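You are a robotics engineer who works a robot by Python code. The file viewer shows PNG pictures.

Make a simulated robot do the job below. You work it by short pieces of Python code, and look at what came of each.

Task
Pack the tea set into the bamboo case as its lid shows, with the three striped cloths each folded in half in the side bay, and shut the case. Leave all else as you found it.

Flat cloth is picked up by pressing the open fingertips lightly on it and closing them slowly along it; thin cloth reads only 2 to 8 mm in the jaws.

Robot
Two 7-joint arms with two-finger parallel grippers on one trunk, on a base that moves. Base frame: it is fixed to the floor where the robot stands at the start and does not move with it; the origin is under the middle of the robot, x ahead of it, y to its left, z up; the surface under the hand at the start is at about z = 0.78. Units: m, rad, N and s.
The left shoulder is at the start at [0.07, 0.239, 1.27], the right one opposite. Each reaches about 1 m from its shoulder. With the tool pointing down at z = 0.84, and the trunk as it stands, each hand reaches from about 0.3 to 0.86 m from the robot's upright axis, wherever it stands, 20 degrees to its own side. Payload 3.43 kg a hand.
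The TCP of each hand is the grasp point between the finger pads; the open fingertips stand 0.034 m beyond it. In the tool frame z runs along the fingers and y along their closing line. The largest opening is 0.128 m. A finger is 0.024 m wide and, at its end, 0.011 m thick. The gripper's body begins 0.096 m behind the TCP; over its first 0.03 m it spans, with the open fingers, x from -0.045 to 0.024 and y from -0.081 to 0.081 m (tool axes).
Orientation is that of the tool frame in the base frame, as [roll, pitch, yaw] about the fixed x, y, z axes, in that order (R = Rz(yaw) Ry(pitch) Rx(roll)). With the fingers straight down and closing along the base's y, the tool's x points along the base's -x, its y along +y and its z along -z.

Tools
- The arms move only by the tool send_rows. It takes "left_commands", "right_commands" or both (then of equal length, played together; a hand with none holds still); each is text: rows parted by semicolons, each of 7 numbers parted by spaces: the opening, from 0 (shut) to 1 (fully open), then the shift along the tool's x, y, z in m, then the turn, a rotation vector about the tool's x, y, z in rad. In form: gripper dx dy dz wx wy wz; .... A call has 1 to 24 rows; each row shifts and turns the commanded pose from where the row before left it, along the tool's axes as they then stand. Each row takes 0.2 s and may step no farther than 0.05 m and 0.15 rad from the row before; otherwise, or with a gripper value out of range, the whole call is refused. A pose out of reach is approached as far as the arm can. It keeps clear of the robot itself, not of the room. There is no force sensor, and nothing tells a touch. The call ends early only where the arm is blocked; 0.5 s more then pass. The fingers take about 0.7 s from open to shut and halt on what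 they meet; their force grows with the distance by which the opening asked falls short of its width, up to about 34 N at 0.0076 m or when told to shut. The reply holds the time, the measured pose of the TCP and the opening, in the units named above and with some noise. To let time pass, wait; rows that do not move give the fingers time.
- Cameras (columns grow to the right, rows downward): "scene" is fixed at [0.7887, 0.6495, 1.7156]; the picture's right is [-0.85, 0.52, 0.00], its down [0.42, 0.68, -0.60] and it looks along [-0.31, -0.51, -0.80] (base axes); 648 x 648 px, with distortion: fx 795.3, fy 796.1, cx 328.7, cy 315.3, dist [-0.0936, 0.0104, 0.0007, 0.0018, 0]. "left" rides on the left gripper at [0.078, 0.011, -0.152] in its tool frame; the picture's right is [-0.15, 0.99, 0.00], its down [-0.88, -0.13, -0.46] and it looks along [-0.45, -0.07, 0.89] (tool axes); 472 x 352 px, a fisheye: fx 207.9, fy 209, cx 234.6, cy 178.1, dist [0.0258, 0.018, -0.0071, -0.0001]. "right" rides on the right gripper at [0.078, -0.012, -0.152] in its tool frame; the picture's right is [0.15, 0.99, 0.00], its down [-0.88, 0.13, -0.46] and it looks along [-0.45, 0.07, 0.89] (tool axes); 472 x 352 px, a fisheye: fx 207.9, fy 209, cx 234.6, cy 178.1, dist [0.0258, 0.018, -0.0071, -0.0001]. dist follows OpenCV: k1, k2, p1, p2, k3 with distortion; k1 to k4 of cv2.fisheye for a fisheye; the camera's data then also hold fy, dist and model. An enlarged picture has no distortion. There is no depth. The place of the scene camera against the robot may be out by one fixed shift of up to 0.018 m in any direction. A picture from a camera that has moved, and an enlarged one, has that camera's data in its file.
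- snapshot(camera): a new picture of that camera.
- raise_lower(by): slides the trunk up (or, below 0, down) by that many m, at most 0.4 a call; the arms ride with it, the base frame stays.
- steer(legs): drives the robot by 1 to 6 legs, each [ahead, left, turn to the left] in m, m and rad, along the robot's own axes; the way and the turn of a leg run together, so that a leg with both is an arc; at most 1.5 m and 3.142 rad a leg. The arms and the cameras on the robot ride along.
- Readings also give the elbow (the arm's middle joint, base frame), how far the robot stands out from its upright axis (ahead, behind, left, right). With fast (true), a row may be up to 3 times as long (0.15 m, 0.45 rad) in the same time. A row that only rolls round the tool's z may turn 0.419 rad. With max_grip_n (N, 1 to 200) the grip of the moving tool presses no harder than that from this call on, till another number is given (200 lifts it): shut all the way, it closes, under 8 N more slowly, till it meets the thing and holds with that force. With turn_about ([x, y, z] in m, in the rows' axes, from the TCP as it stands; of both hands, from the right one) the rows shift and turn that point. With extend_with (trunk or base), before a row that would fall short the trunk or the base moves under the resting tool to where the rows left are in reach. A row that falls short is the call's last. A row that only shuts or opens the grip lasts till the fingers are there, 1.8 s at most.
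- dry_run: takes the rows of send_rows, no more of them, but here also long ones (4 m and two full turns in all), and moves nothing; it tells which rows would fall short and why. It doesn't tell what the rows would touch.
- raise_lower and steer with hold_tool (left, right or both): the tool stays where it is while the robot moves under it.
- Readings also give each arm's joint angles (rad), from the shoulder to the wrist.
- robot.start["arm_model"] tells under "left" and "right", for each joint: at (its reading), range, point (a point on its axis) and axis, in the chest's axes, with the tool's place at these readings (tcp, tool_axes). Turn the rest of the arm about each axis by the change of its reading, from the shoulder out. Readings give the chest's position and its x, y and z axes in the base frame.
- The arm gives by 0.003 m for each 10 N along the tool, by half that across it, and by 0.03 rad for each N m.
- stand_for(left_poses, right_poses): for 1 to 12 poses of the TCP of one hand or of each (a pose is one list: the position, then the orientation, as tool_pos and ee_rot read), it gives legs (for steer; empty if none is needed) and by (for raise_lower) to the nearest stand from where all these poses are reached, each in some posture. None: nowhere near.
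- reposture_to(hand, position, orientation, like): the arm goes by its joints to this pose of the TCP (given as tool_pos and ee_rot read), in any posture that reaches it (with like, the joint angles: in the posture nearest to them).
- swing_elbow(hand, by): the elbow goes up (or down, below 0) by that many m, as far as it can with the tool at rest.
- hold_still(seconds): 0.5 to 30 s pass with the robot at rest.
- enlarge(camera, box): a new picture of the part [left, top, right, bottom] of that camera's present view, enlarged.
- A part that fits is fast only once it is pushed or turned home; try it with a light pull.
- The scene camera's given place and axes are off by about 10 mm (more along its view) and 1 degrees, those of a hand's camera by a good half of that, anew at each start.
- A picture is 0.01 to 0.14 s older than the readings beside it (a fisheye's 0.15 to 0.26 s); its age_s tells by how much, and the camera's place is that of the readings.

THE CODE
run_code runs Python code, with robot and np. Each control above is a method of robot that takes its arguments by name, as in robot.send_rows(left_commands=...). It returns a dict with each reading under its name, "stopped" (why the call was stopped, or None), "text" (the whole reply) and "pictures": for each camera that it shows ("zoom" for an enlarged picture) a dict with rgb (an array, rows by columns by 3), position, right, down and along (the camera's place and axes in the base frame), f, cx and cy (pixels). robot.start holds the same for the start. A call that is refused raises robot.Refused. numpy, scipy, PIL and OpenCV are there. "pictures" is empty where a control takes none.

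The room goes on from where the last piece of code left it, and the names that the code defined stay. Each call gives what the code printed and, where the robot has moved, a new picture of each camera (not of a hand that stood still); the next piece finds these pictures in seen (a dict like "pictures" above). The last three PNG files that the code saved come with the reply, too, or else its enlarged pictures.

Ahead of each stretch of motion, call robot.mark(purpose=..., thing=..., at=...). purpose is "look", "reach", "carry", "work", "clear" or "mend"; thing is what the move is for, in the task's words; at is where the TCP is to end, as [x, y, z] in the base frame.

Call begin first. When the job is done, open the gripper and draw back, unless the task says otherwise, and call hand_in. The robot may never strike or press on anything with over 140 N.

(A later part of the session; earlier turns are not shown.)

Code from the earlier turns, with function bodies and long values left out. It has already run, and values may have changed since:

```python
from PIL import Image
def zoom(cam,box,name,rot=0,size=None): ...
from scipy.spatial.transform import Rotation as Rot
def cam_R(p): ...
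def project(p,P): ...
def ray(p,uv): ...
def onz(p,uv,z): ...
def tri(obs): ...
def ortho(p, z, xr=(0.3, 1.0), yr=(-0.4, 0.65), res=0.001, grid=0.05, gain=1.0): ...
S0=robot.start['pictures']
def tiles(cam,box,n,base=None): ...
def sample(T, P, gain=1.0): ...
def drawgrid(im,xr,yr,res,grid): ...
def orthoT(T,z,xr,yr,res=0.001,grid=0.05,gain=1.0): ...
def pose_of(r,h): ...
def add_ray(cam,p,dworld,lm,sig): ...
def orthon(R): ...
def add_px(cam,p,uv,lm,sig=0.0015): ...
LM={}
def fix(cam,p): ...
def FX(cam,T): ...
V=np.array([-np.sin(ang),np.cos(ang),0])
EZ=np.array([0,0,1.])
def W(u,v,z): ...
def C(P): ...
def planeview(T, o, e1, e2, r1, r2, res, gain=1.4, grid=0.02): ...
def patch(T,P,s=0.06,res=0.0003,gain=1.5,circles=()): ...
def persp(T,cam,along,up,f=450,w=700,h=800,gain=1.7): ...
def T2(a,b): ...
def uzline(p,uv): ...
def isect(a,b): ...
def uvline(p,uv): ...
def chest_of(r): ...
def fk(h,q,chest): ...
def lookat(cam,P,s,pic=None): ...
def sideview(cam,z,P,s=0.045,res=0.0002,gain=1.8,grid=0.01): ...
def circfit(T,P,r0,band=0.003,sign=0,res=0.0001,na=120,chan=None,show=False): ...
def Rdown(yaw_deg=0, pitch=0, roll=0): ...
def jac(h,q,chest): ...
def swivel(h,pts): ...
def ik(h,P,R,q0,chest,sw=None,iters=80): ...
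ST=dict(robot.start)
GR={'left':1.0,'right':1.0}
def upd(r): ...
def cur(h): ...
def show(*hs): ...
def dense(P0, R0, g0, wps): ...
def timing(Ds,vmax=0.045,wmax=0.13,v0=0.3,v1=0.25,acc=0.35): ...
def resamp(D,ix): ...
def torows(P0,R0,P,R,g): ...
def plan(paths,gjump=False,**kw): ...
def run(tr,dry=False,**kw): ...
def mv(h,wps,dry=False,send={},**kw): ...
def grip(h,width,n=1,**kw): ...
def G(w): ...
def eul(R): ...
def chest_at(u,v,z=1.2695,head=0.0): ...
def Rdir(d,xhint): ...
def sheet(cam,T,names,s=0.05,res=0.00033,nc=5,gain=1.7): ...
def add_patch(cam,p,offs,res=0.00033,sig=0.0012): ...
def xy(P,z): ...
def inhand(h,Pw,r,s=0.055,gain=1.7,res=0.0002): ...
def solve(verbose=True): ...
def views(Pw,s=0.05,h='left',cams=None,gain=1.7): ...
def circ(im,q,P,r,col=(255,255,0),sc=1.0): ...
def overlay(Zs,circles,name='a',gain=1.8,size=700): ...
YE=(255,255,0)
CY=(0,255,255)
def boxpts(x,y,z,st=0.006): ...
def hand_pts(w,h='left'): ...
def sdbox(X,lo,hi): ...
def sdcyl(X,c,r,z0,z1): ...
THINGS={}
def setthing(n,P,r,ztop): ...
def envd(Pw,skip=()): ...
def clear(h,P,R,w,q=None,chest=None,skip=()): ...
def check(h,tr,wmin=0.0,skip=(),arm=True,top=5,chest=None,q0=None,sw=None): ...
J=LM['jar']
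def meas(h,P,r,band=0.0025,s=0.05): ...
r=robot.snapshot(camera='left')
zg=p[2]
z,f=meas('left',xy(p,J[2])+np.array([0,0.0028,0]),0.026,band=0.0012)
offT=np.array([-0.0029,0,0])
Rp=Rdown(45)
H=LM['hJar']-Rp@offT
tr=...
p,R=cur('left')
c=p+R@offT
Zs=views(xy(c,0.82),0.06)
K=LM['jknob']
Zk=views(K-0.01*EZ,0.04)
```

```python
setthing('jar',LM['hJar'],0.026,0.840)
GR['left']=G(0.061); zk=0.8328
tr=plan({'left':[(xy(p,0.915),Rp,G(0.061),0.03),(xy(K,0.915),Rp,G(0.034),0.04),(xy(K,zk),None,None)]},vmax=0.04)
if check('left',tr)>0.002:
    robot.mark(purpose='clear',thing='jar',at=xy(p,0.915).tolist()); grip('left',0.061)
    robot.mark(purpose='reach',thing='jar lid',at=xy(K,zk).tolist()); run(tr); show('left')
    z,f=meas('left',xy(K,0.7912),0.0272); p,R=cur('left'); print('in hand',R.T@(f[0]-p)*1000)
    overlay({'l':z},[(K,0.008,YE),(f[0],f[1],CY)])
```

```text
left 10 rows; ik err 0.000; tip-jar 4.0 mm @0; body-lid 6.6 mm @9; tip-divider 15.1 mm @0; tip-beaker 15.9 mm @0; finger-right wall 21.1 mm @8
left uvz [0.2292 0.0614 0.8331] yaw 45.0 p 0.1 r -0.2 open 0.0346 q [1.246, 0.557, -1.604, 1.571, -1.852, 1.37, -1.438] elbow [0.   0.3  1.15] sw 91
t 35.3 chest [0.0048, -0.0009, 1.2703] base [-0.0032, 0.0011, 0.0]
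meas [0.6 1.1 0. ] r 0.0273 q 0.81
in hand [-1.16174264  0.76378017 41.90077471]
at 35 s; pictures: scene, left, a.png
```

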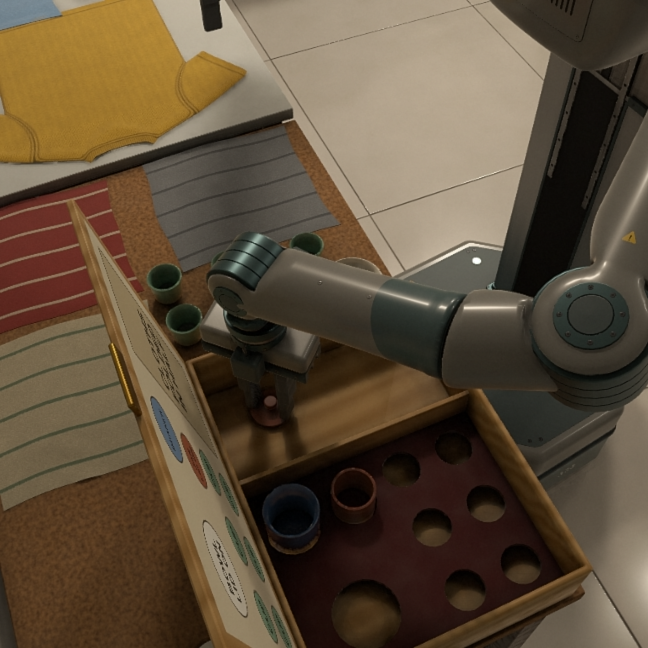

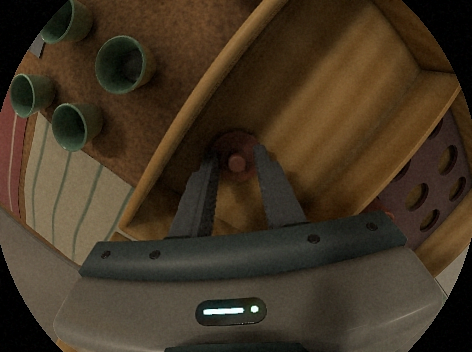

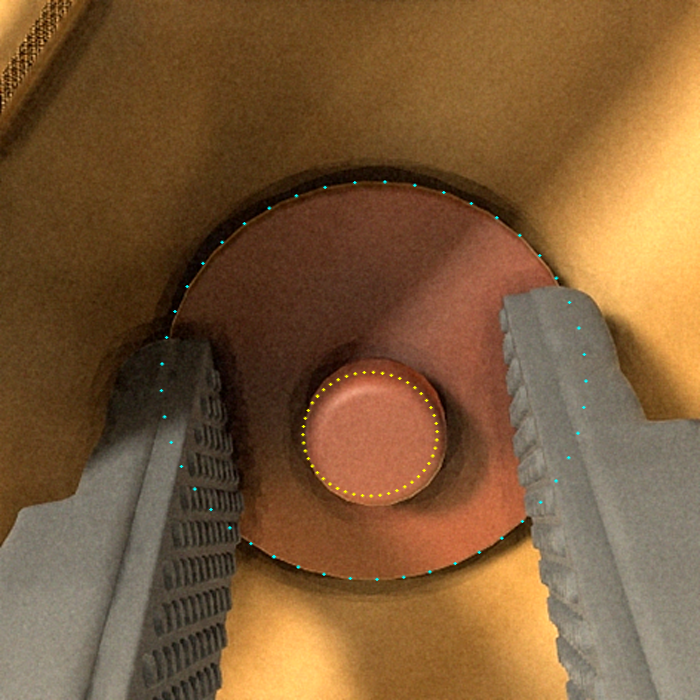

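```python
zs=fix('scene',lookat('scene',xy(LM['hJar'],0.84),0.04)); fj=circfit([zs],xy(LM['hJar'],0.840),0.0226,band=0.0015); print('jar now',((fj[0]-xy(LM['hJar'],0.84))*1000).round(1),fj[1:])
grip('left',0,max_grip_n=14); print(ST['left_opening'])
p,R=cur('left'); zg=p[2]; offT=np.array([-0.0011,0,0]); H=LM['hJar']-Rp@offT
if 0.012<ST['left_opening']<0.02:
    robot.mark(purpose='carry',thing='jar lid',at=xy(H,zg+0.051).tolist())
    mv('left',[(xy(p,zg+0.095),Rp,0,0.03),(xy(H,zg+0.095),Rp,0,0.03),(xy(H,zg+0.064),None,0)],vmax=0.04); show('left')
    p,R=cur('left'); c=p+R@offT; dz=p[2]-zg
    Zs=views(xy(c,0.84),0.05)
    overlay(Zs,[(xy(LM['hJar'],0.84),0.0258,YE),(xy(c,0.7912+dz),0.0273,CY)])
    print((c-LM['hJar'])*1000)
```

```text
jar now [ 0.6 -1.4  0. ] (np.float64(0.02295395554558467), 1.0)
0.0159
left uvz [0.1863 0.2268 0.8967] yaw 45.0 p 0.2 r -0.3 open 0.0159 q [1.319, 0.908, -1.567, 1.707, -1.752, 1.403, -1.67] elbow [-0.09  0.41  1.2 ] sw 88
t 39.4 chest [0.0047, 0.0, 1.2701] base [-0.0032, 0.0011, 0.0]
[-0.36041715  0.85090154 94.56736123]
at 39 s; pictures: scene, left, a.png
```

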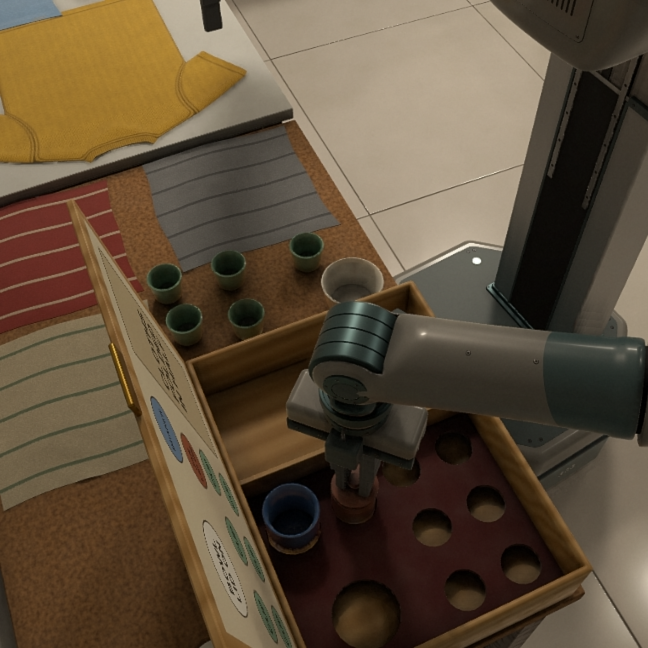

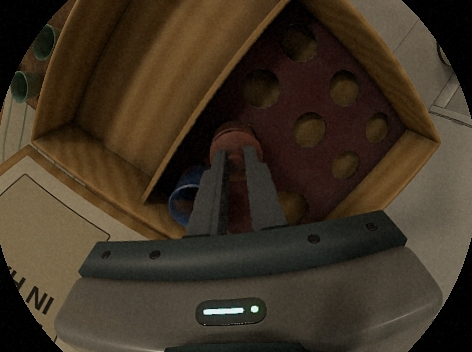

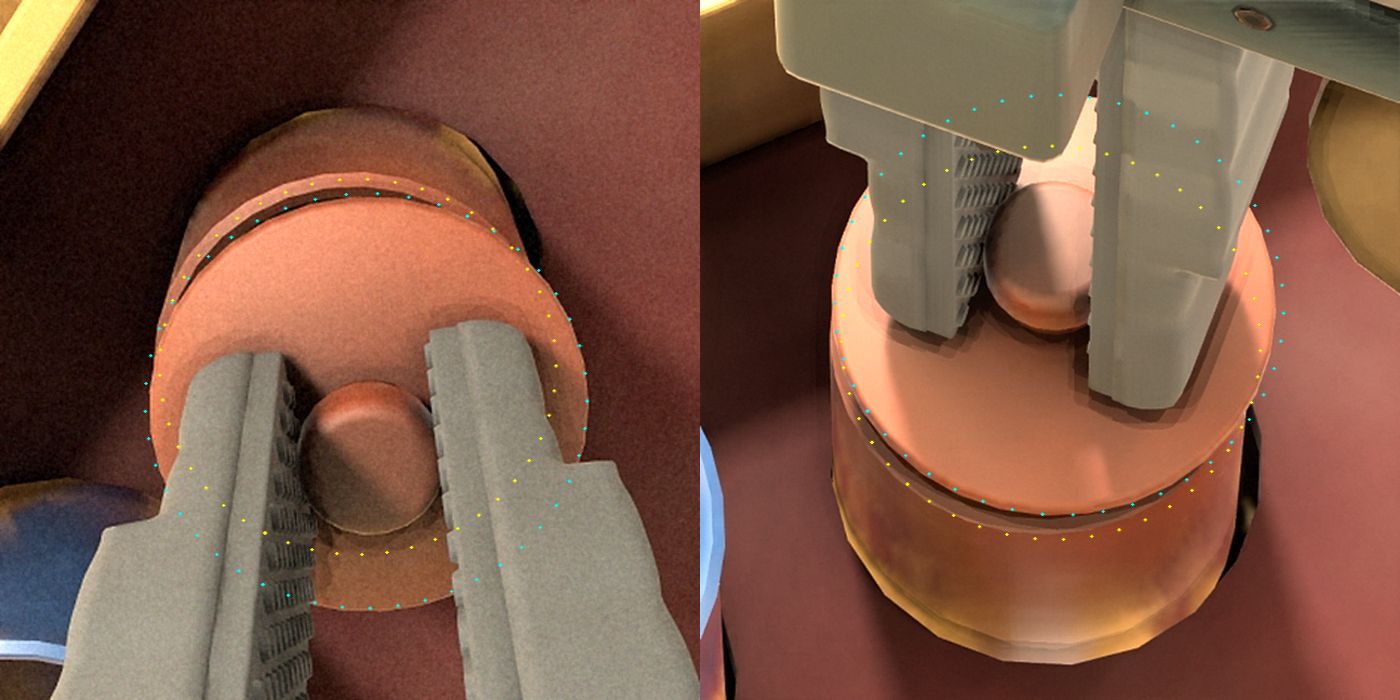

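```python
JC=LM['hJar']+np.array([0.0003,-0.0013,0]); offT=np.array([-0.0013,0,0]); H=JC-Rp@offT
mv('left',[(xy(H,zg+0.058),Rp,0,0.003),(xy(H,zg+0.0505),Rp,0)],vmax=0.006); show('left')
p,R=cur('left'); c=p+R@offT; dz=p[2]-zg; print(dz,(c-JC)*1000)
Zs=views(xy(c,0.84),0.05)
overlay(Zs,[(xy(JC,0.84),0.0258,YE),(xy(c,0.7912+dz),0.0273,CY)])
```

```text
left uvz [0.1874 0.2244 0.8854] yaw 45.0 p 0.0 r 0.1 open 0.0159 q [1.3, 0.901, -1.571, 1.7, -1.768, 1.381, -1.669] elbow [-0.09  0.41  1.19] sw 87
t 40.7 chest [0.0047, 0.0, 1.2701] base [-0.0032, 0.0011, 0.0]
0.05019999999999991 [ 0.29800516 -0.22700879 83.27176122]
at 41 s; pictures: scene, left, a.png
```

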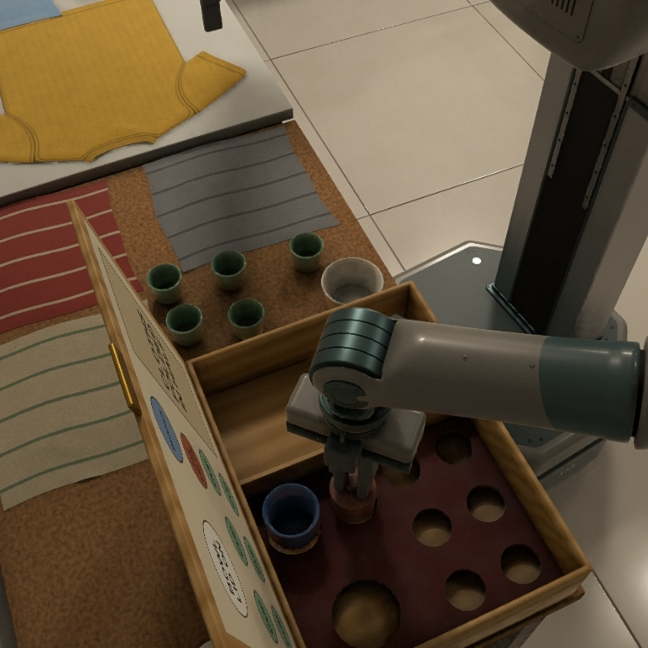

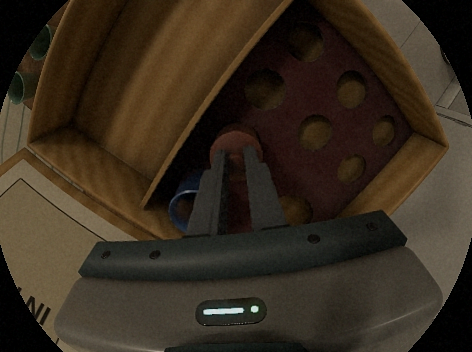

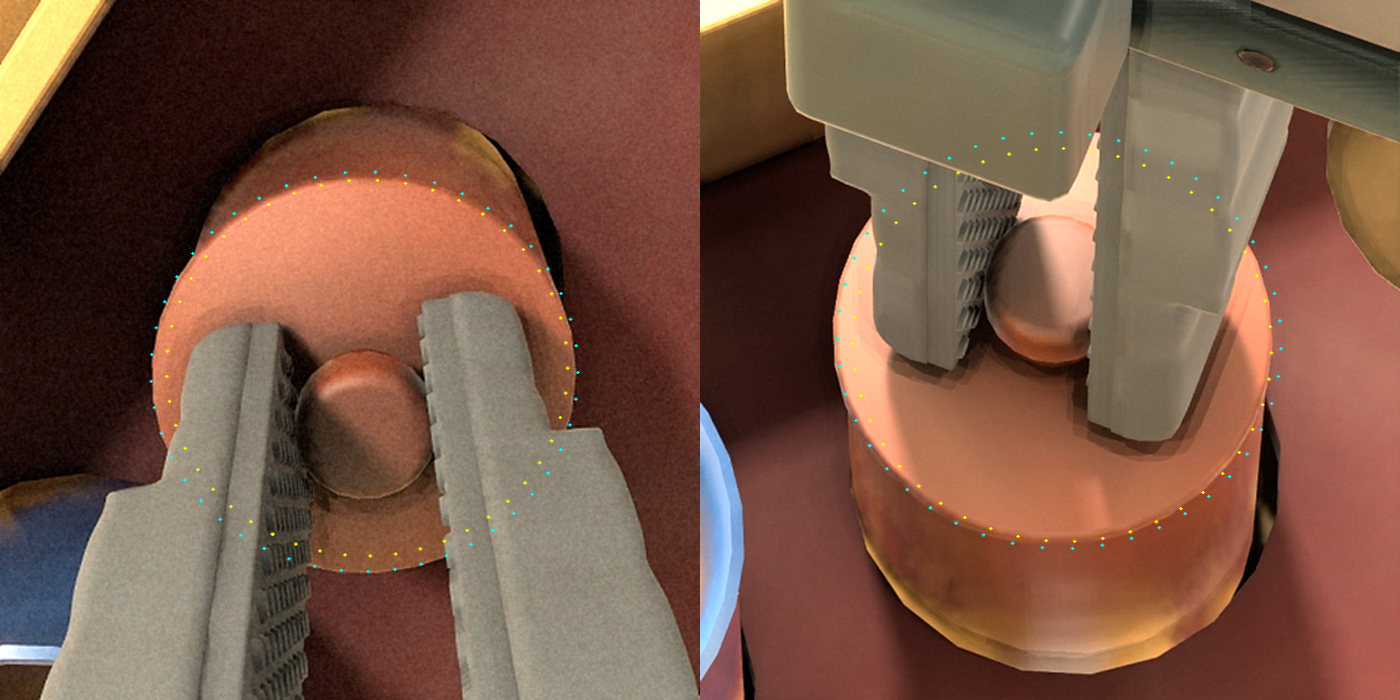

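```python
robot.mark(purpose='work',thing='jar lid',at=xy(H,zg+0.048).tolist())
z0=cur('left')[0][2]
r=upd(robot.send_rows(left_commands='0 0 0 0.002 0 0 0; 0 0 0 0.002 0 0 0')); show('left'); print(cur('left')[0][2]-z0)
p,R=cur('left'); c=p+R@offT; dz=p[2]-zg
Zs=views(xy(c,0.84),0.05)
overlay(Zs,[(xy(JC,0.84),0.0258,YE),(xy(c,0.7912+dz),0.0273,CY)])
```

```text
left uvz [0.1873 0.2246 0.8851] yaw 45.0 p 0.0 r 0.1 open 0.0159 q [1.3, 0.901, -1.571, 1.698, -1.77, 1.379, -1.67] elbow [-0.09  0.41  1.19] sw 87
t 41.2 chest [0.0043, -0.0003, 1.2702] base [-0.0032, 0.0011, 0.0]
-0.00029999999999996696
at 41 s; pictures: scene, a.png
```

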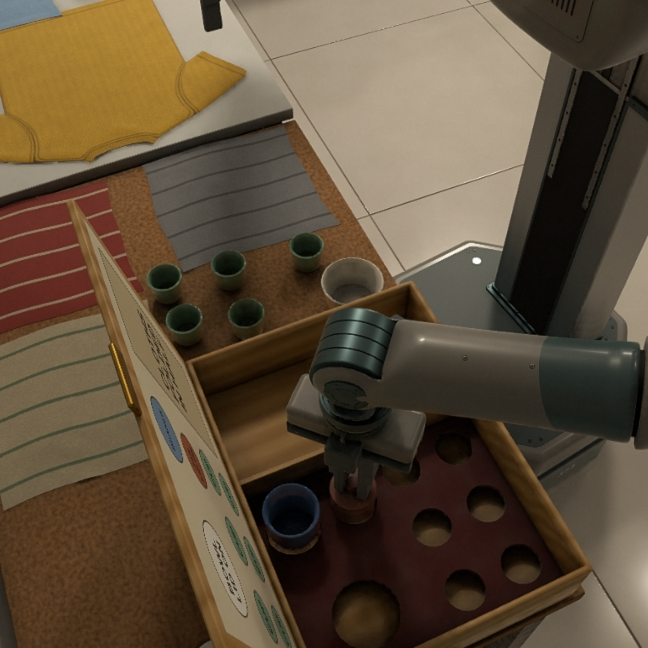

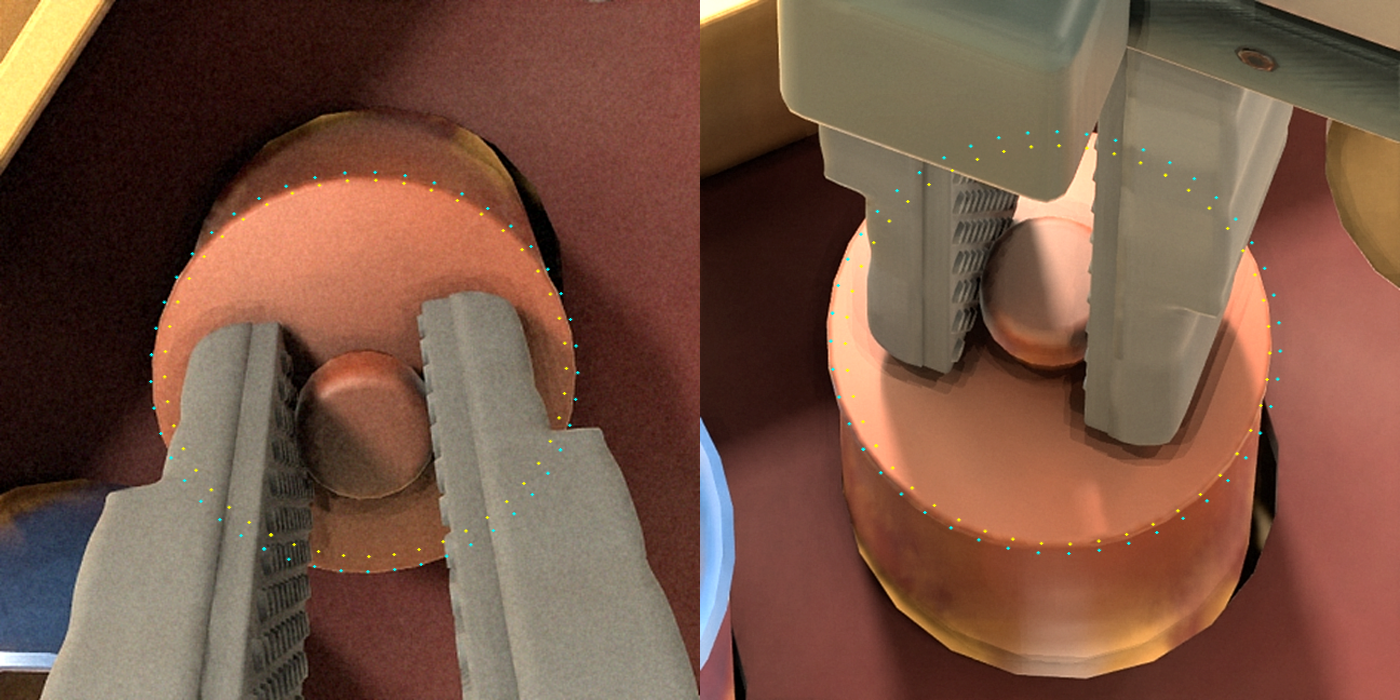

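```python
setthing('jar',JC,0.0273,0.842); setthing('jarknob',JC,0.009,0.859)
robot.mark(purpose='clear',thing='jar lid',at=xy(H,0.93).tolist())
upd(robot.send_rows(left_commands='0 0 0 -0.0037 0 0 0')); grip('left',0.032); show('left')
p,R=cur('left'); Bw=LM['bowl']; zb=0.851; Rb=Rdown(70)
tr=plan({'left':[(xy(p,0.935),Rp,G(0.036),0.025),(xy(Bw,0.935),Rb,G(0.101),0.035),(xy(Bw,zb),None,None)]},vmax=0.045)
if check('left',tr)>0.0:
    robot.mark(purpose='reach',thing='bowl',at=xy(Bw,zb).tolist()); run(tr); show('left')
    z,f=meas('left',Bw,0.043,s=0.06); p,R=cur('left'); print('in hand',R.T@(f[0]-p)*1000)
    overlay({'l':z,'s':fix('scene',lookat('scene',xy(JC,0.84),0.05))},[(Bw,0.043,YE),(xy(JC,0.8411),0.0273,CY)])
```

```text
left uvz [0.1873 0.2249 0.885 ] yaw 45.0 p 0.0 r -0.0 open 0.0317 q [1.3, 0.901, -1.571, 1.698, -1.77, 1.381, -1.67] elbow [-0.09  0.41  1.19] sw 87
t 42.3 chest [0.0047, -0.0001, 1.2701] base [-0.0032, 0.0011, 0.0]
left 12 rows; ik err 0.000; tip-bowl 7.5 mm @10; tip-jarknob 10.0 mm @0; finger-near wall 21.8 mm @11; finger-right wall 21.8 mm @11; tip-beaker 21.8 mm @0
left uvz [ 0.0606 -0.0578  0.8512] yaw 69.8 p -0.1 r 0.2 open 0.1009 q [1.183, 0.487, -1.656, 2.11, -2.009, 1.522, -0.403] elbow [0.01 0.28 1.12] sw 96
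t 45.3 chest [0.0046, -0.0012, 1.2693] base [-0.0032, 0.0011, 0.0]
meas [-0.7  0.6  0. ] r 0.0423 q 0.74
in hand [-1.70240235  1.40770794 19.36596071]
at 45 s; pictures: scene, left, a.png
```

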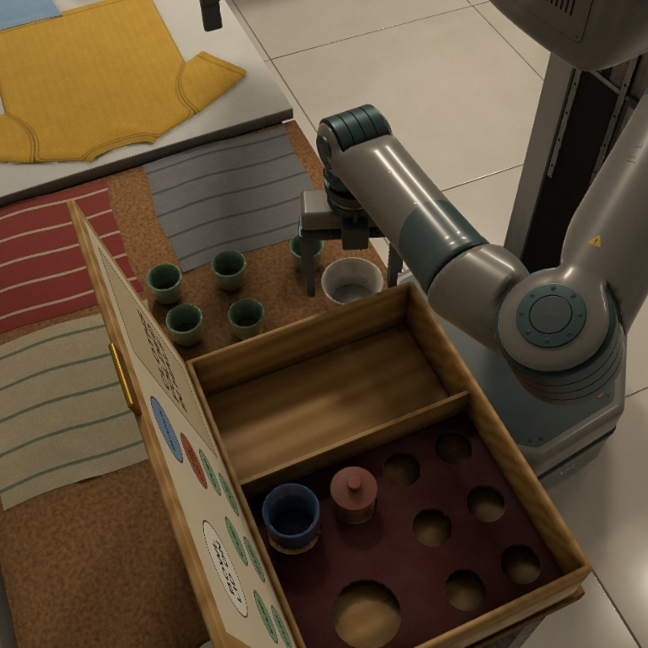

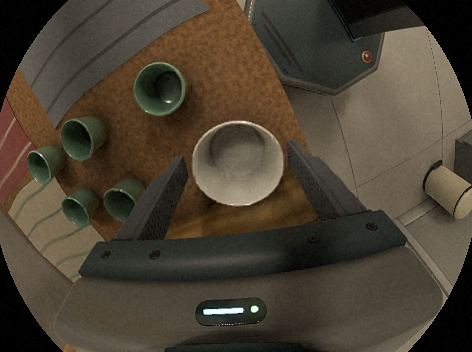

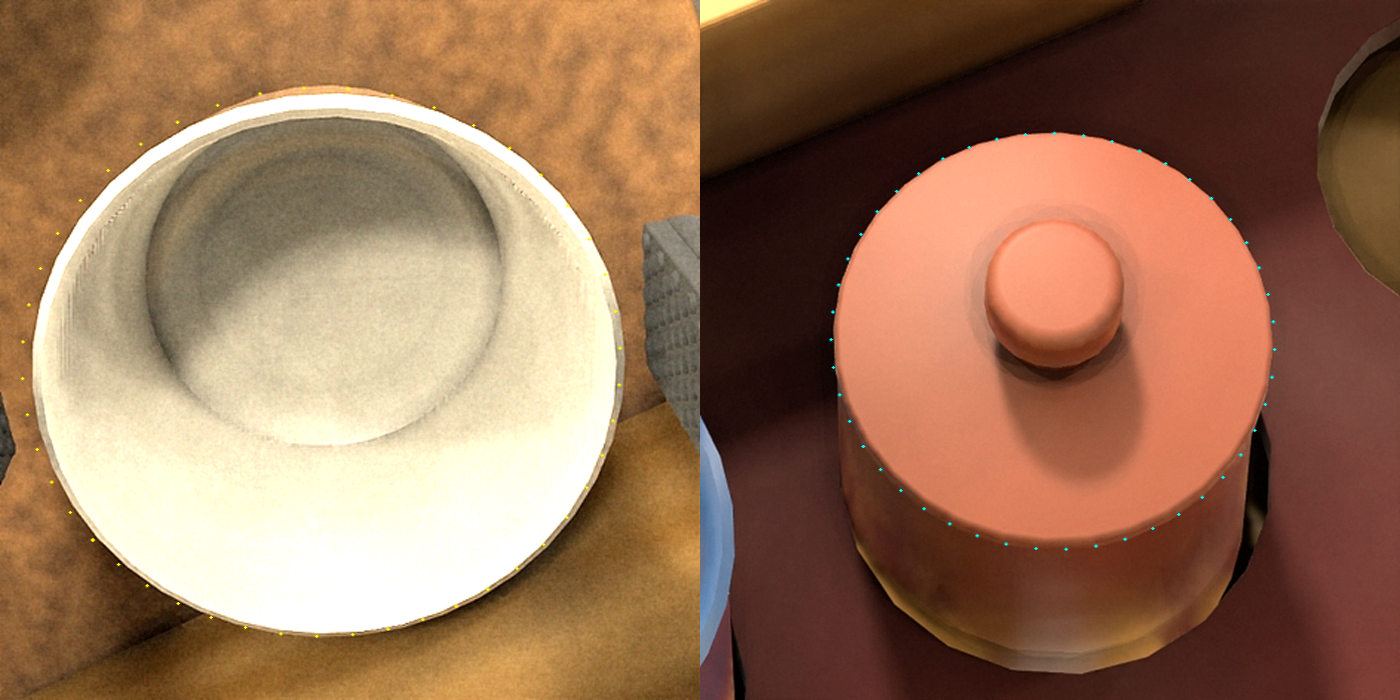

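```python
grip('left',0,max_grip_n=16); print(ST['left_opening'])
p,R=cur('left'); zg=p[2]; offT=np.array([-0.0017,0,0]); Rp=Rdown(80); H=LM['hBowl']-Rp@offT
THINGS.pop('bowl')
tr=plan({'left':[(xy(p-0.002*V,zg+0.125),Rb,0,0.03),(xy(H,zg+0.118),Rp,0,0.04),(xy(H,zg+0.033),None,0)]},vmax=0.042)
if 0.08<ST['left_opening']<0.09 and check('left',tr,wmin=0.085)>0.002:
    robot.mark(purpose='carry',thing='bowl',at=xy(H,zg+0.008).tolist())
    run(tr); show('left')
    p,R=cur('left'); c=p+R@offT; dz=p[2]-zg
    Zs=views(xy(c,0.83),0.07)
    overlay(Zs,[(LM['hBowl'],0.0386,YE),(xy(c,Bw[2]+dz),0.0425,CY)])
    print((c-LM['hBowl'])*1000)
```

```text
0.0842
left 18 rows; ik err 0.000; body-lid 16.7 mm @17; tip-far wall 21.9 mm @16; finger-right wall 26.7 mm @0; finger-near wall 26.7 mm @0; tip-right wall 28.0 mm @0
left uvz [0.2277 0.3509 0.8823] yaw 80.1 p 0.3 r -0.0 open 0.0842 q [1.279, 0.927, -1.492, 1.339, -1.702, 1.377, -1.454] elbow [-0.1   0.41  1.19] sw 88
t 51.5 chest [0.005, 0.0003, 1.2678] base [-0.0032, 0.0011, 0.0]
[-1.38667031  1.77944611 80.03762387]
at 52 s; pictures: scene, left, a.png
```

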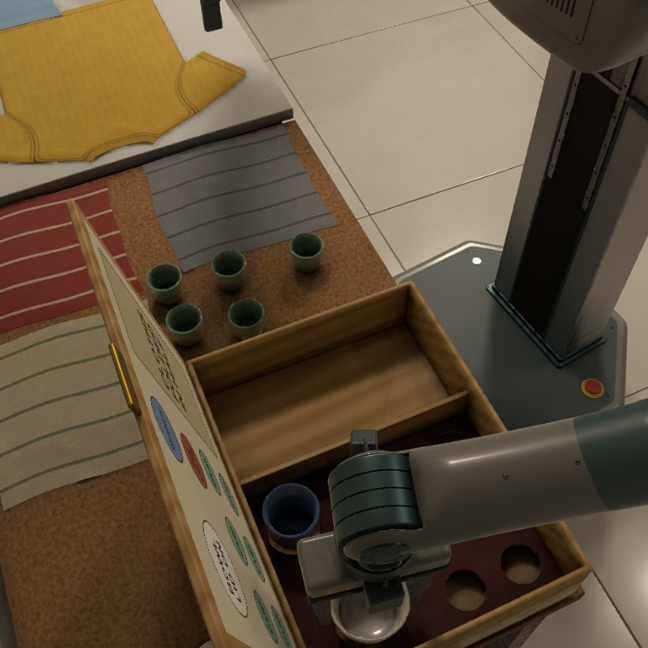

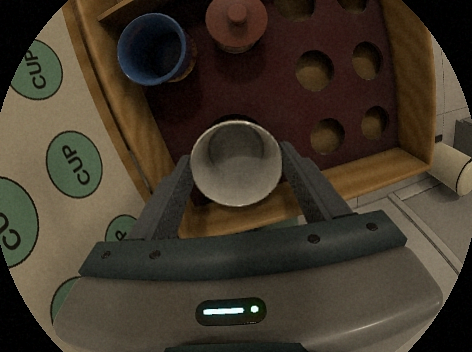

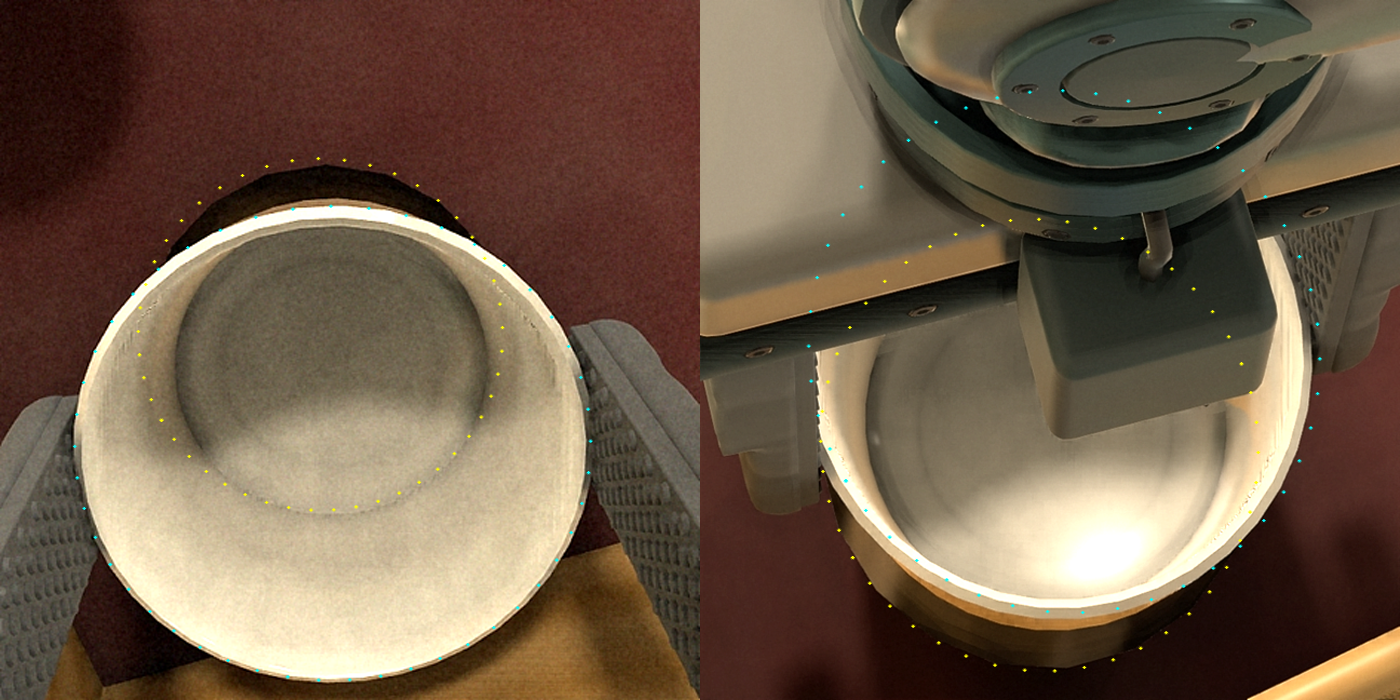

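```python
H=H+0.0005*V
mv('left',[(xy(H,zg+0.007),Rp,0)],vmax=0.012); show('left')
p,R=cur('left'); c=p+R@offT; dz=p[2]-zg; print(dz,(c-LM['hBowl'])*1000)
Zs=views(xy(c,0.83),0.07)
overlay(Zs,[(LM['hBowl'],0.0386,YE),(xy(c,Bw[2]+dz),0.0425,CY)])
```

```text
left uvz [0.2297 0.3491 0.8598] yaw 80.1 p -0.1 r -0.0 open 0.0842 q [1.25, 0.906, -1.499, 1.314, -1.723, 1.342, -1.456] elbow [-0.1   0.41  1.18] sw 87
t 52.9 chest [0.0051, 0.0003, 1.2678] base [-0.0032, 0.0011, 0.0]
0.008299999999999974 [ 0.31333501 -0.32053685 57.54952383]
at 53 s; pictures: scene, left, a.png
```

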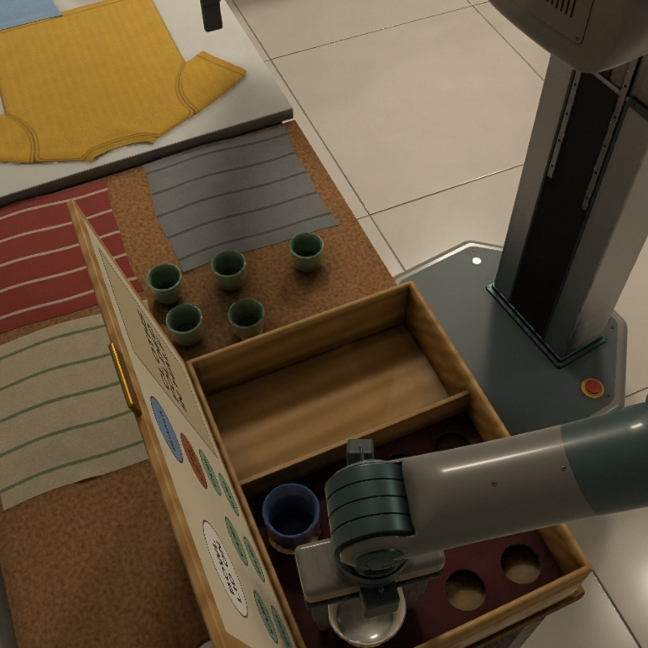

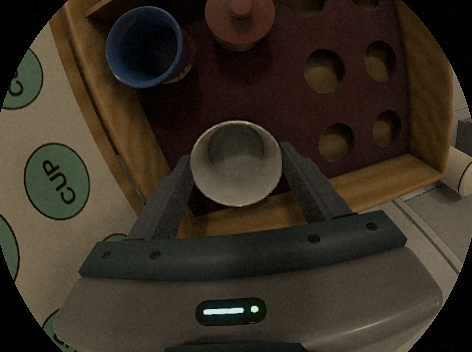

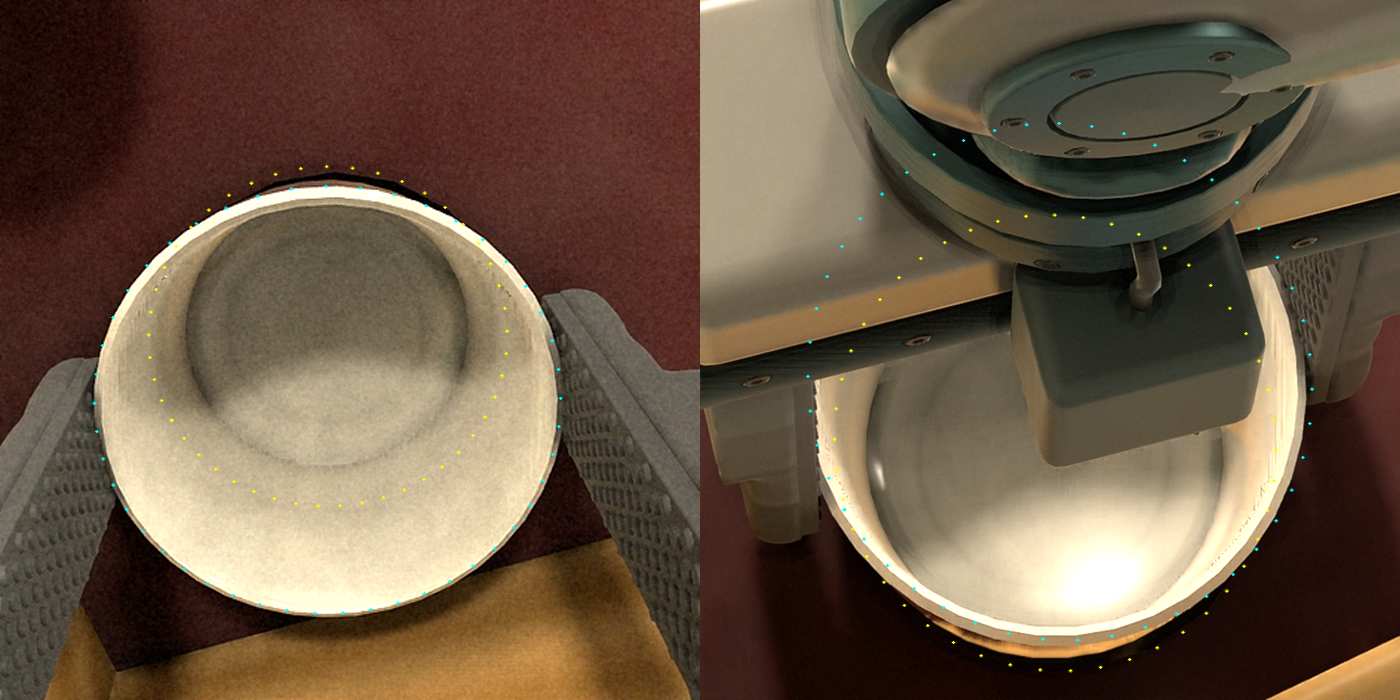

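```python
setthing('bowl',LM['hBowl'],0.043,0.840)
def cup_pose(Pr,yaw,pitch=0,xo=0,depth=0.013):
    R=Rdown(yaw,pitch); return Pr-R@np.array([xo,0,0.034-depth]),R
for hn in ('hB','hF','hA','hD','hE'):
    res=[]
    for yaw in (0,20,35,40,45,50,60,75,90,120,130,135,140,145):
        for xo in (-0.005,0,0.005):
            for pitch in (-10,0,10):
                P,R=cup_pose(xy(LM[hn],0.8272),yaw,pitch,xo); d=clear('left',P,R,0.056); k=min(d,key=d.get); res.append((round(d[k]*1000,1),yaw,xo,pitch,k))
    res.sort(reverse=True); print(hn,res[:3]); print('   no pitch',[r for r in res if r[3]==0][:4]); print('   plain',[r for r in res if r[3]==0 and r[2]==0][:4])
```

```text
hB [(np.float64(5.2), 140, -0.005, -10, ('tip', 'near wall')), (np.float64(3.4), 145, -0.005, -10, ('finger', 'left wall')), (np.float64(3.3), 135, -0.005, -10, ('tip', 'near wall'))]
   no pitch [(np.float64(2.1), 140, -0.005, 0, ('finger', 'left wall')), (np.float64(0.5), 135, -0.005, 0, ('finger', 'near wall')), (np.float64(0.2), 145, -0.005, 0, ('finger', 'left wall')), (np.float64(-1.1), 140, 0, 0, ('finger', 'left wall'))]
   plain [(np.float64(-1.1), 140, 0, 0, ('finger', 'left wall')), (np.float64(-1.1), 40, 0, 0, ('finger', 'left wall')), (np.float64(-2.6), 145, 0, 0, ('finger', 'left wall')), (np.float64(-2.6), 35, 0, 0, ('finger', 'left wall'))]
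hF [(np.float64(4.7), 40, 0.005, 10, ('tip', 'divider')), (np.float64(4.5), 35, 0.005, 0, ('tip', 'divider')), (np.float64(3.4), 45, 0.005, 10, ('tip', 'near wall'))]
   no pitch [(np.float64(4.5), 35, 0.005, 0, ('tip', 'divider')), (np.float64(3.2), 40, 0.005, 0, ('finger', 'near wall')), (np.float64(1.6), 145, 0, 0, ('tip', 'divider')), (np.float64(1.6), 35, 0, 0, ('tip', 'divider'))]
   plain [(np.float64(1.6), 145, 0, 0, ('tip', 'divider')), (np.float64(1.6), 35, 0, 0, ('tip', 'divider')), (np.float64(1.5), 0, 0, 0, ('tip', 'divider')), (np.float64(-0.3), 20, 0, 0, ('tip', 'divider'))]
hA [(np.float64(12.0), 120, -0.005, 0, ('tip', 'foam')), (np.float64(12.0), 90, 0.005, 0, ('tip', 'foam')), (np.float64(12.0), 90, 0, 0, ('tip', 'foam'))]
   no pitch [(np.float64(12.0), 120, -0.005, 0, ('tip', 'foam')), (np.float64(12.0), 90, 0.005, 0, ('tip', 'foam')), (np.float64(12.0), 90, 0, 0, ('tip', 'foam')), (np.float64(12.0), 90, -0.005, 0, ('tip', 'foam'))]
   plain [(np.float64(12.0), 90, 0, 0, ('tip', 'foam')), (np.float64(12.0), 75, 0, 0, ('tip', 'foam')), (np.float64(8.0), 120, 0, 0, ('finger', 'left wall')), (np.float64(8.0), 60, 0, 0, ('finger', 'left wall'))]
hD [(np.float64(12.0), 20, 0.005, 0, ('tip', 'foam')), (np.float64(12.0), 0, 0.005, 0, ('tip', 'foam')), (np.float64(12.0), 0, 0, 0, ('tip', 'foam'))]
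   no pitch [(np.float64(12.0), 20, 0.005, 0, ('tip', 'foam')), (np.float64(12.0), 0, 0.005, 0, ('tip', 'foam')), (np.float64(12.0), 0, 0, 0, ('tip', 'foam')), (np.float64(12.0), 0, -0.005, 0, ('tip', 'foam'))]
   plain [(np.float64(12.0), 0, 0, 0, ('tip', 'foam')), (np.float64(11.4), 20, 0, 0, ('finger', 'near wall')), (np.float64(2.4), 145, 0, 0, ('finger', 'near wall')), (np.float64(2.4), 35, 0, 0, ('finger', 'near wall'))]
hE [(np.float64(10.4), 60, 0, 0, ('finger', 'divider')), (np.float64(9.5), 50, 0.005, 0, ('finger', 'divider')), (np.float64(9.0), 130, 0.005, 0, ('tip', 'jar'))]
   no pitch [(np.float64(10.4), 60, 0, 0, ('finger', 'divider')), (np.float64(9.5), 50, 0.005, 0, ('finger', 'divider')), (np.float64(9.0), 130, 0.005, 0, ('tip', 'jar')), (np.float64(7.9), 135, 0.005, 0, ('tip', 'divider'))]
   plain [(np.float64(10.4), 60, 0, 0, ('finger', 'divider')), (np.float64(6.2), 50, 0, 0, ('tip', 'divider')), (np.float64(5.4), 130, 0, 0, ('tip', 'jar')), (np.float64(4.5), 75, 0, 0, ('tip', 'jar'))]
at 53 s; pictures: none, as the robot has not moved
```

```python
def comp(h,P):
    # the trunk leans a little with the arm: allow for it on long sideways moves
    return P-0.0042*((P-cur(h)[0])@V)*V
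def reach_cup(n,yaw,pitch=0,xo=0,wrel=0.056,zup=0.93,thing='cup'):
    p,R=cur('left'); P,Rg=cup_pose(LM[n],yaw,pitch,xo); P=comp('left',P)
    g0=GR['left']; GR['left']=G(wrel)
    tr=plan({'left':[(xy(p,zup),None,G(wrel),0.02),(xy(P,zup-0.005),Rg,G(0.066),0.04),(P,None,None)]},vmax=0.047,wmax=0.14)
    GR['left']=g0
    if check('left',tr)<0.001: print('NOT RUN'); return False
    robot.mark(purpose='clear',thing=thing,at=xy(p,zup).tolist()); grip('left',wrel)
    robot.mark(purpose='reach',thing='cup',at=P.tolist()); run(tr); show('left')
    z,f=meas('left',LM[n],0.025,band=0.0018,s=0.04); p,R=cur('left'); print('in hand',(R.T@(f[0]-p)*1000).round(1),'map',(R.T@(LM[n]-p)*1000).round(1))
    overlay({'l':z},[(LM[n],0.025,YE),(f[0],f[1],CY)],size=500); return True
reach_cup('cup3',110,-10,-0.005,wrel=0.095,thing='bowl')
```

```text
left 15 rows; ik err 0.000; tip-bowl 4.2 mm @0; tip-cup3 7.4 mm @14; body-lid 14.6 mm @0; tip-far wall 16.6 mm @0; tip-cup5 18.2 mm @14
left uvz [ 0.2142 -0.0812  0.8388] yaw 110.1 p -10.0 r 0.4 open 0.0673 q [1.23, 0.22, -1.597, 1.478, -1.916, 1.616, -0.065] elbow [0.06 0.17 1.13] sw 97
t 57.5 chest [0.0052, -0.0018, 1.2693] base [-0.0032, 0.0011, 0.0]
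meas [-1.2  1.6  0. ] r 0.0248 q 0.82
in hand [-5.8  1.4 20.7] map [-4.   0.6 20.4]
at 58 s; pictures: scene, left, a.png
```

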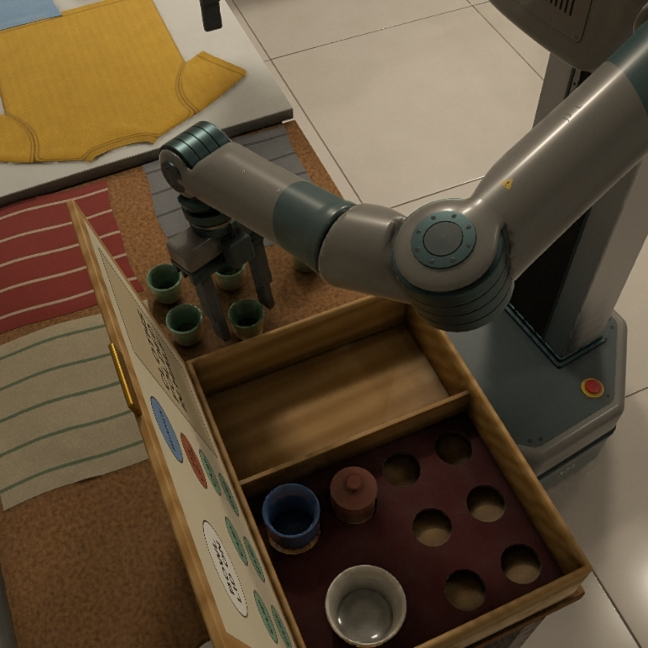

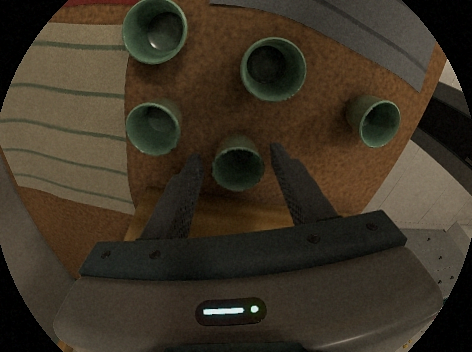

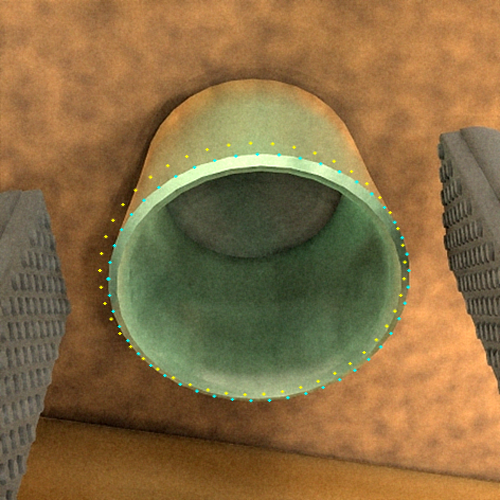

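```python
HELD={}
def carry_cup(n,hn,yaw,pitch,xo_mm,hover=None):
    grip('left',0,max_grip_n=14); w=ST['left_opening']; print('grip',w)
    if not 0.046<w<0.052: print('BAD GRIP'); return
    p,R=cur('left'); o=R.T@(LM[n]-p); o[0]=xo_mm/1000; o[1]=0
    THINGS.pop(n); Rp=Rdown(yaw,pitch); rim=xy(LM[hn],LM[n][2]+0.0076); H=rim-Rp@o; Hc=comp('left',H); zt=p[2]+0.118
    HELD.update(n=n,hn=hn,o=o,H=H,Rp=Rp,rim=rim)
    end=Hc+EZ*(hover or 0)
    tr=plan({'left':[(xy(p,zt),R,0,0.03),(xy(Hc,zt-(0.0 if hover else 0.003)),Rp,0,0.035),(end,None,0)]},vmax=0.047,wmax=0.14,v1=0.15)
    if check('left',tr,wmin=0.05)<0.002: print('NOT RUN'); return
    robot.mark(purpose='carry',thing='cup',at=H.tolist()); run(tr); look_held()
def look_held():
    show('left'); p,R=cur('left'); c=p+R@HELD['o']; print('rim err',((c-HELD['rim'])*1000).round(1))
    Zs=views(xy(c,(c[2]+0.80)/2),0.06); overlay(Zs,[(LM[HELD['hn']],0.0236,YE),(c,0.025,CY)],size=600)
def seat():
    mv('left',[(HELD['H'],HELD['Rp'],0)],vmax=0.018); look_held()
carry_cup('cup3','hB',140,-10,-5.2,hover=0.058)
```

```text
grip 0.0489
left 16 rows; ik err 0.000; tip-near wall 8.6 mm @15; tip-left wall 10.6 mm @15; tip-cup5 24.2 mm @0; tip-table 41.9 mm @0; finger-cup5 45.3 mm @0
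left uvz [0.0517 0.3665 0.9006] yaw 139.8 p -9.7 r 0.0 open 0.0489 q [1.265, 1.244, -1.56, 1.866, -1.782, 1.497, -0.183] elbow [-0.22  0.47  1.22] sw 83
t 63.9 chest [0.0041, 0.0004, 1.2699] base [-0.0032, 0.0011, 0.0]
rim err [-0.2  0.2 54.2]
at 64 s; pictures: scene, left, a.png
```

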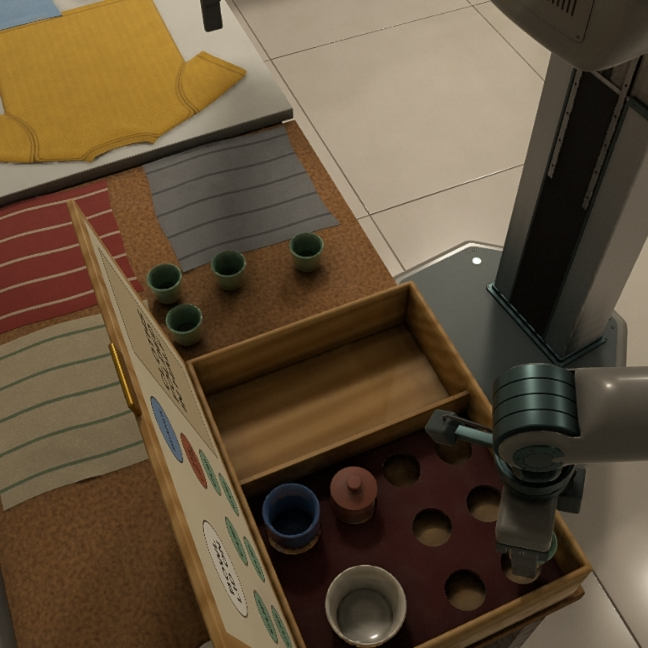

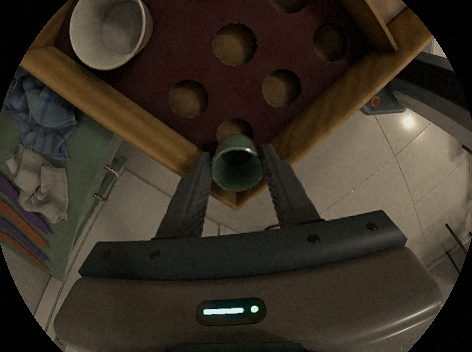

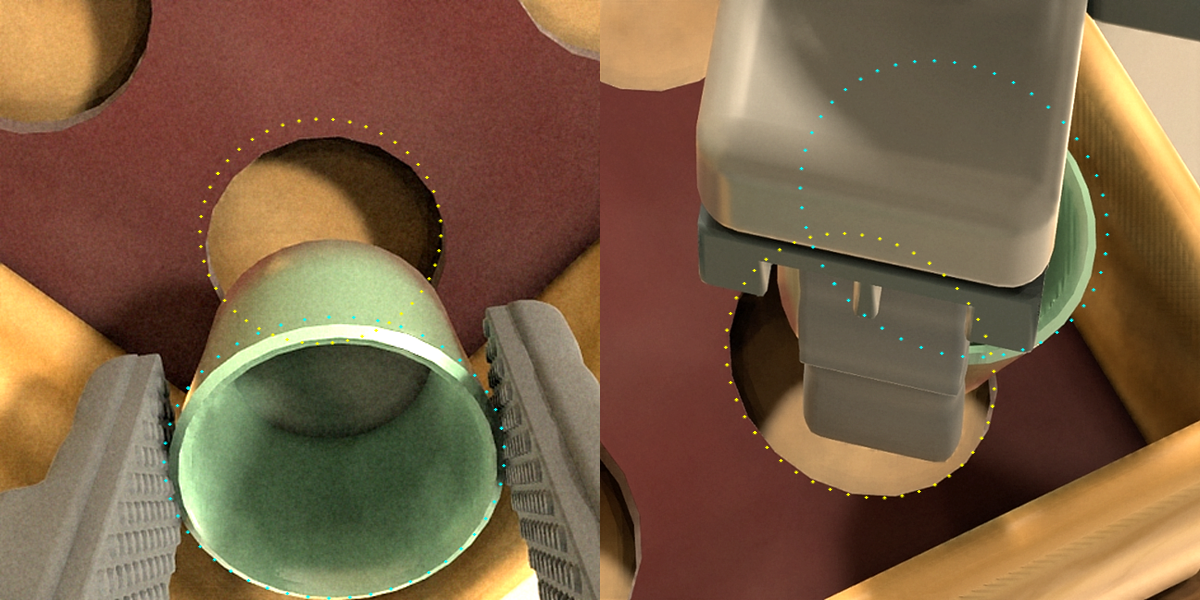

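```python
MOUNT={}
for h in ('left','right'):
    p0,R0=pose_of(robot.start,h); q=S0[h]; MOUNT[h]=(R0.T@(np.array(q['position'])-p0), R0.T@orthon(cam_R(q)).T)
def fresh(h,n=3):
    Ps=[];Rs=[]
    for i in range(n):
        q=robot.snapshot(camera=h)['pictures'][h]; R=orthon(cam_R(q)).T@MOUNT[h][1].T; Ps.append(np.array(q['position'])-R@MOUNT[h][0]); Rs.append(R)
    return np.mean(Ps,0),Rot.from_matrix(np.array(Rs)).mean().as_matrix(),np.std(Ps,0)
P,R,sd=fresh('left'); p,R0=cur('left'); print((P-p)*1000,np.degrees(Rot.from_matrix(R@R0.T).as_rotvec()),sd*1000)
T=tiles('left',[140,20,360,200],(3,2))
for n in ('hA','hC','hD','hB','hF'):
    f=circfit(FX('left',T),LM[n],0.0232,band=0.005); print(n,(C(f[0])-C(LM[n])).round(4)*1000,f[1:])
Image.fromarray(sheet('left',T,['hA','hB','hC','hD','hF'])).save('a.png')
```

```text
[-0.59540206 -0.05310452 -0.04853406] [-0.04918297 -0.08913246  0.04889703] [0.00000000e+00 5.55111512e-14 0.00000000e+00]
hA [-2.8  1.5  0. ] (np.float64(0.02359291273317218), 0.8333333333333334)
hC [-2.4  1.   0. ] (np.float64(0.023188162236425152), 0.9416666666666667)
hD [-2.7  1.   0. ] (np.float64(0.022732710823013404), 0.49166666666666664)
hB [-3.1  1.9  0. ] (np.float64(0.023600118311578922), 0.6416666666666667)
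hF [-2.5  1.6  0. ] (np.float64(0.022104078161514194), 0.6)
at 64 s; pictures: a.png
```

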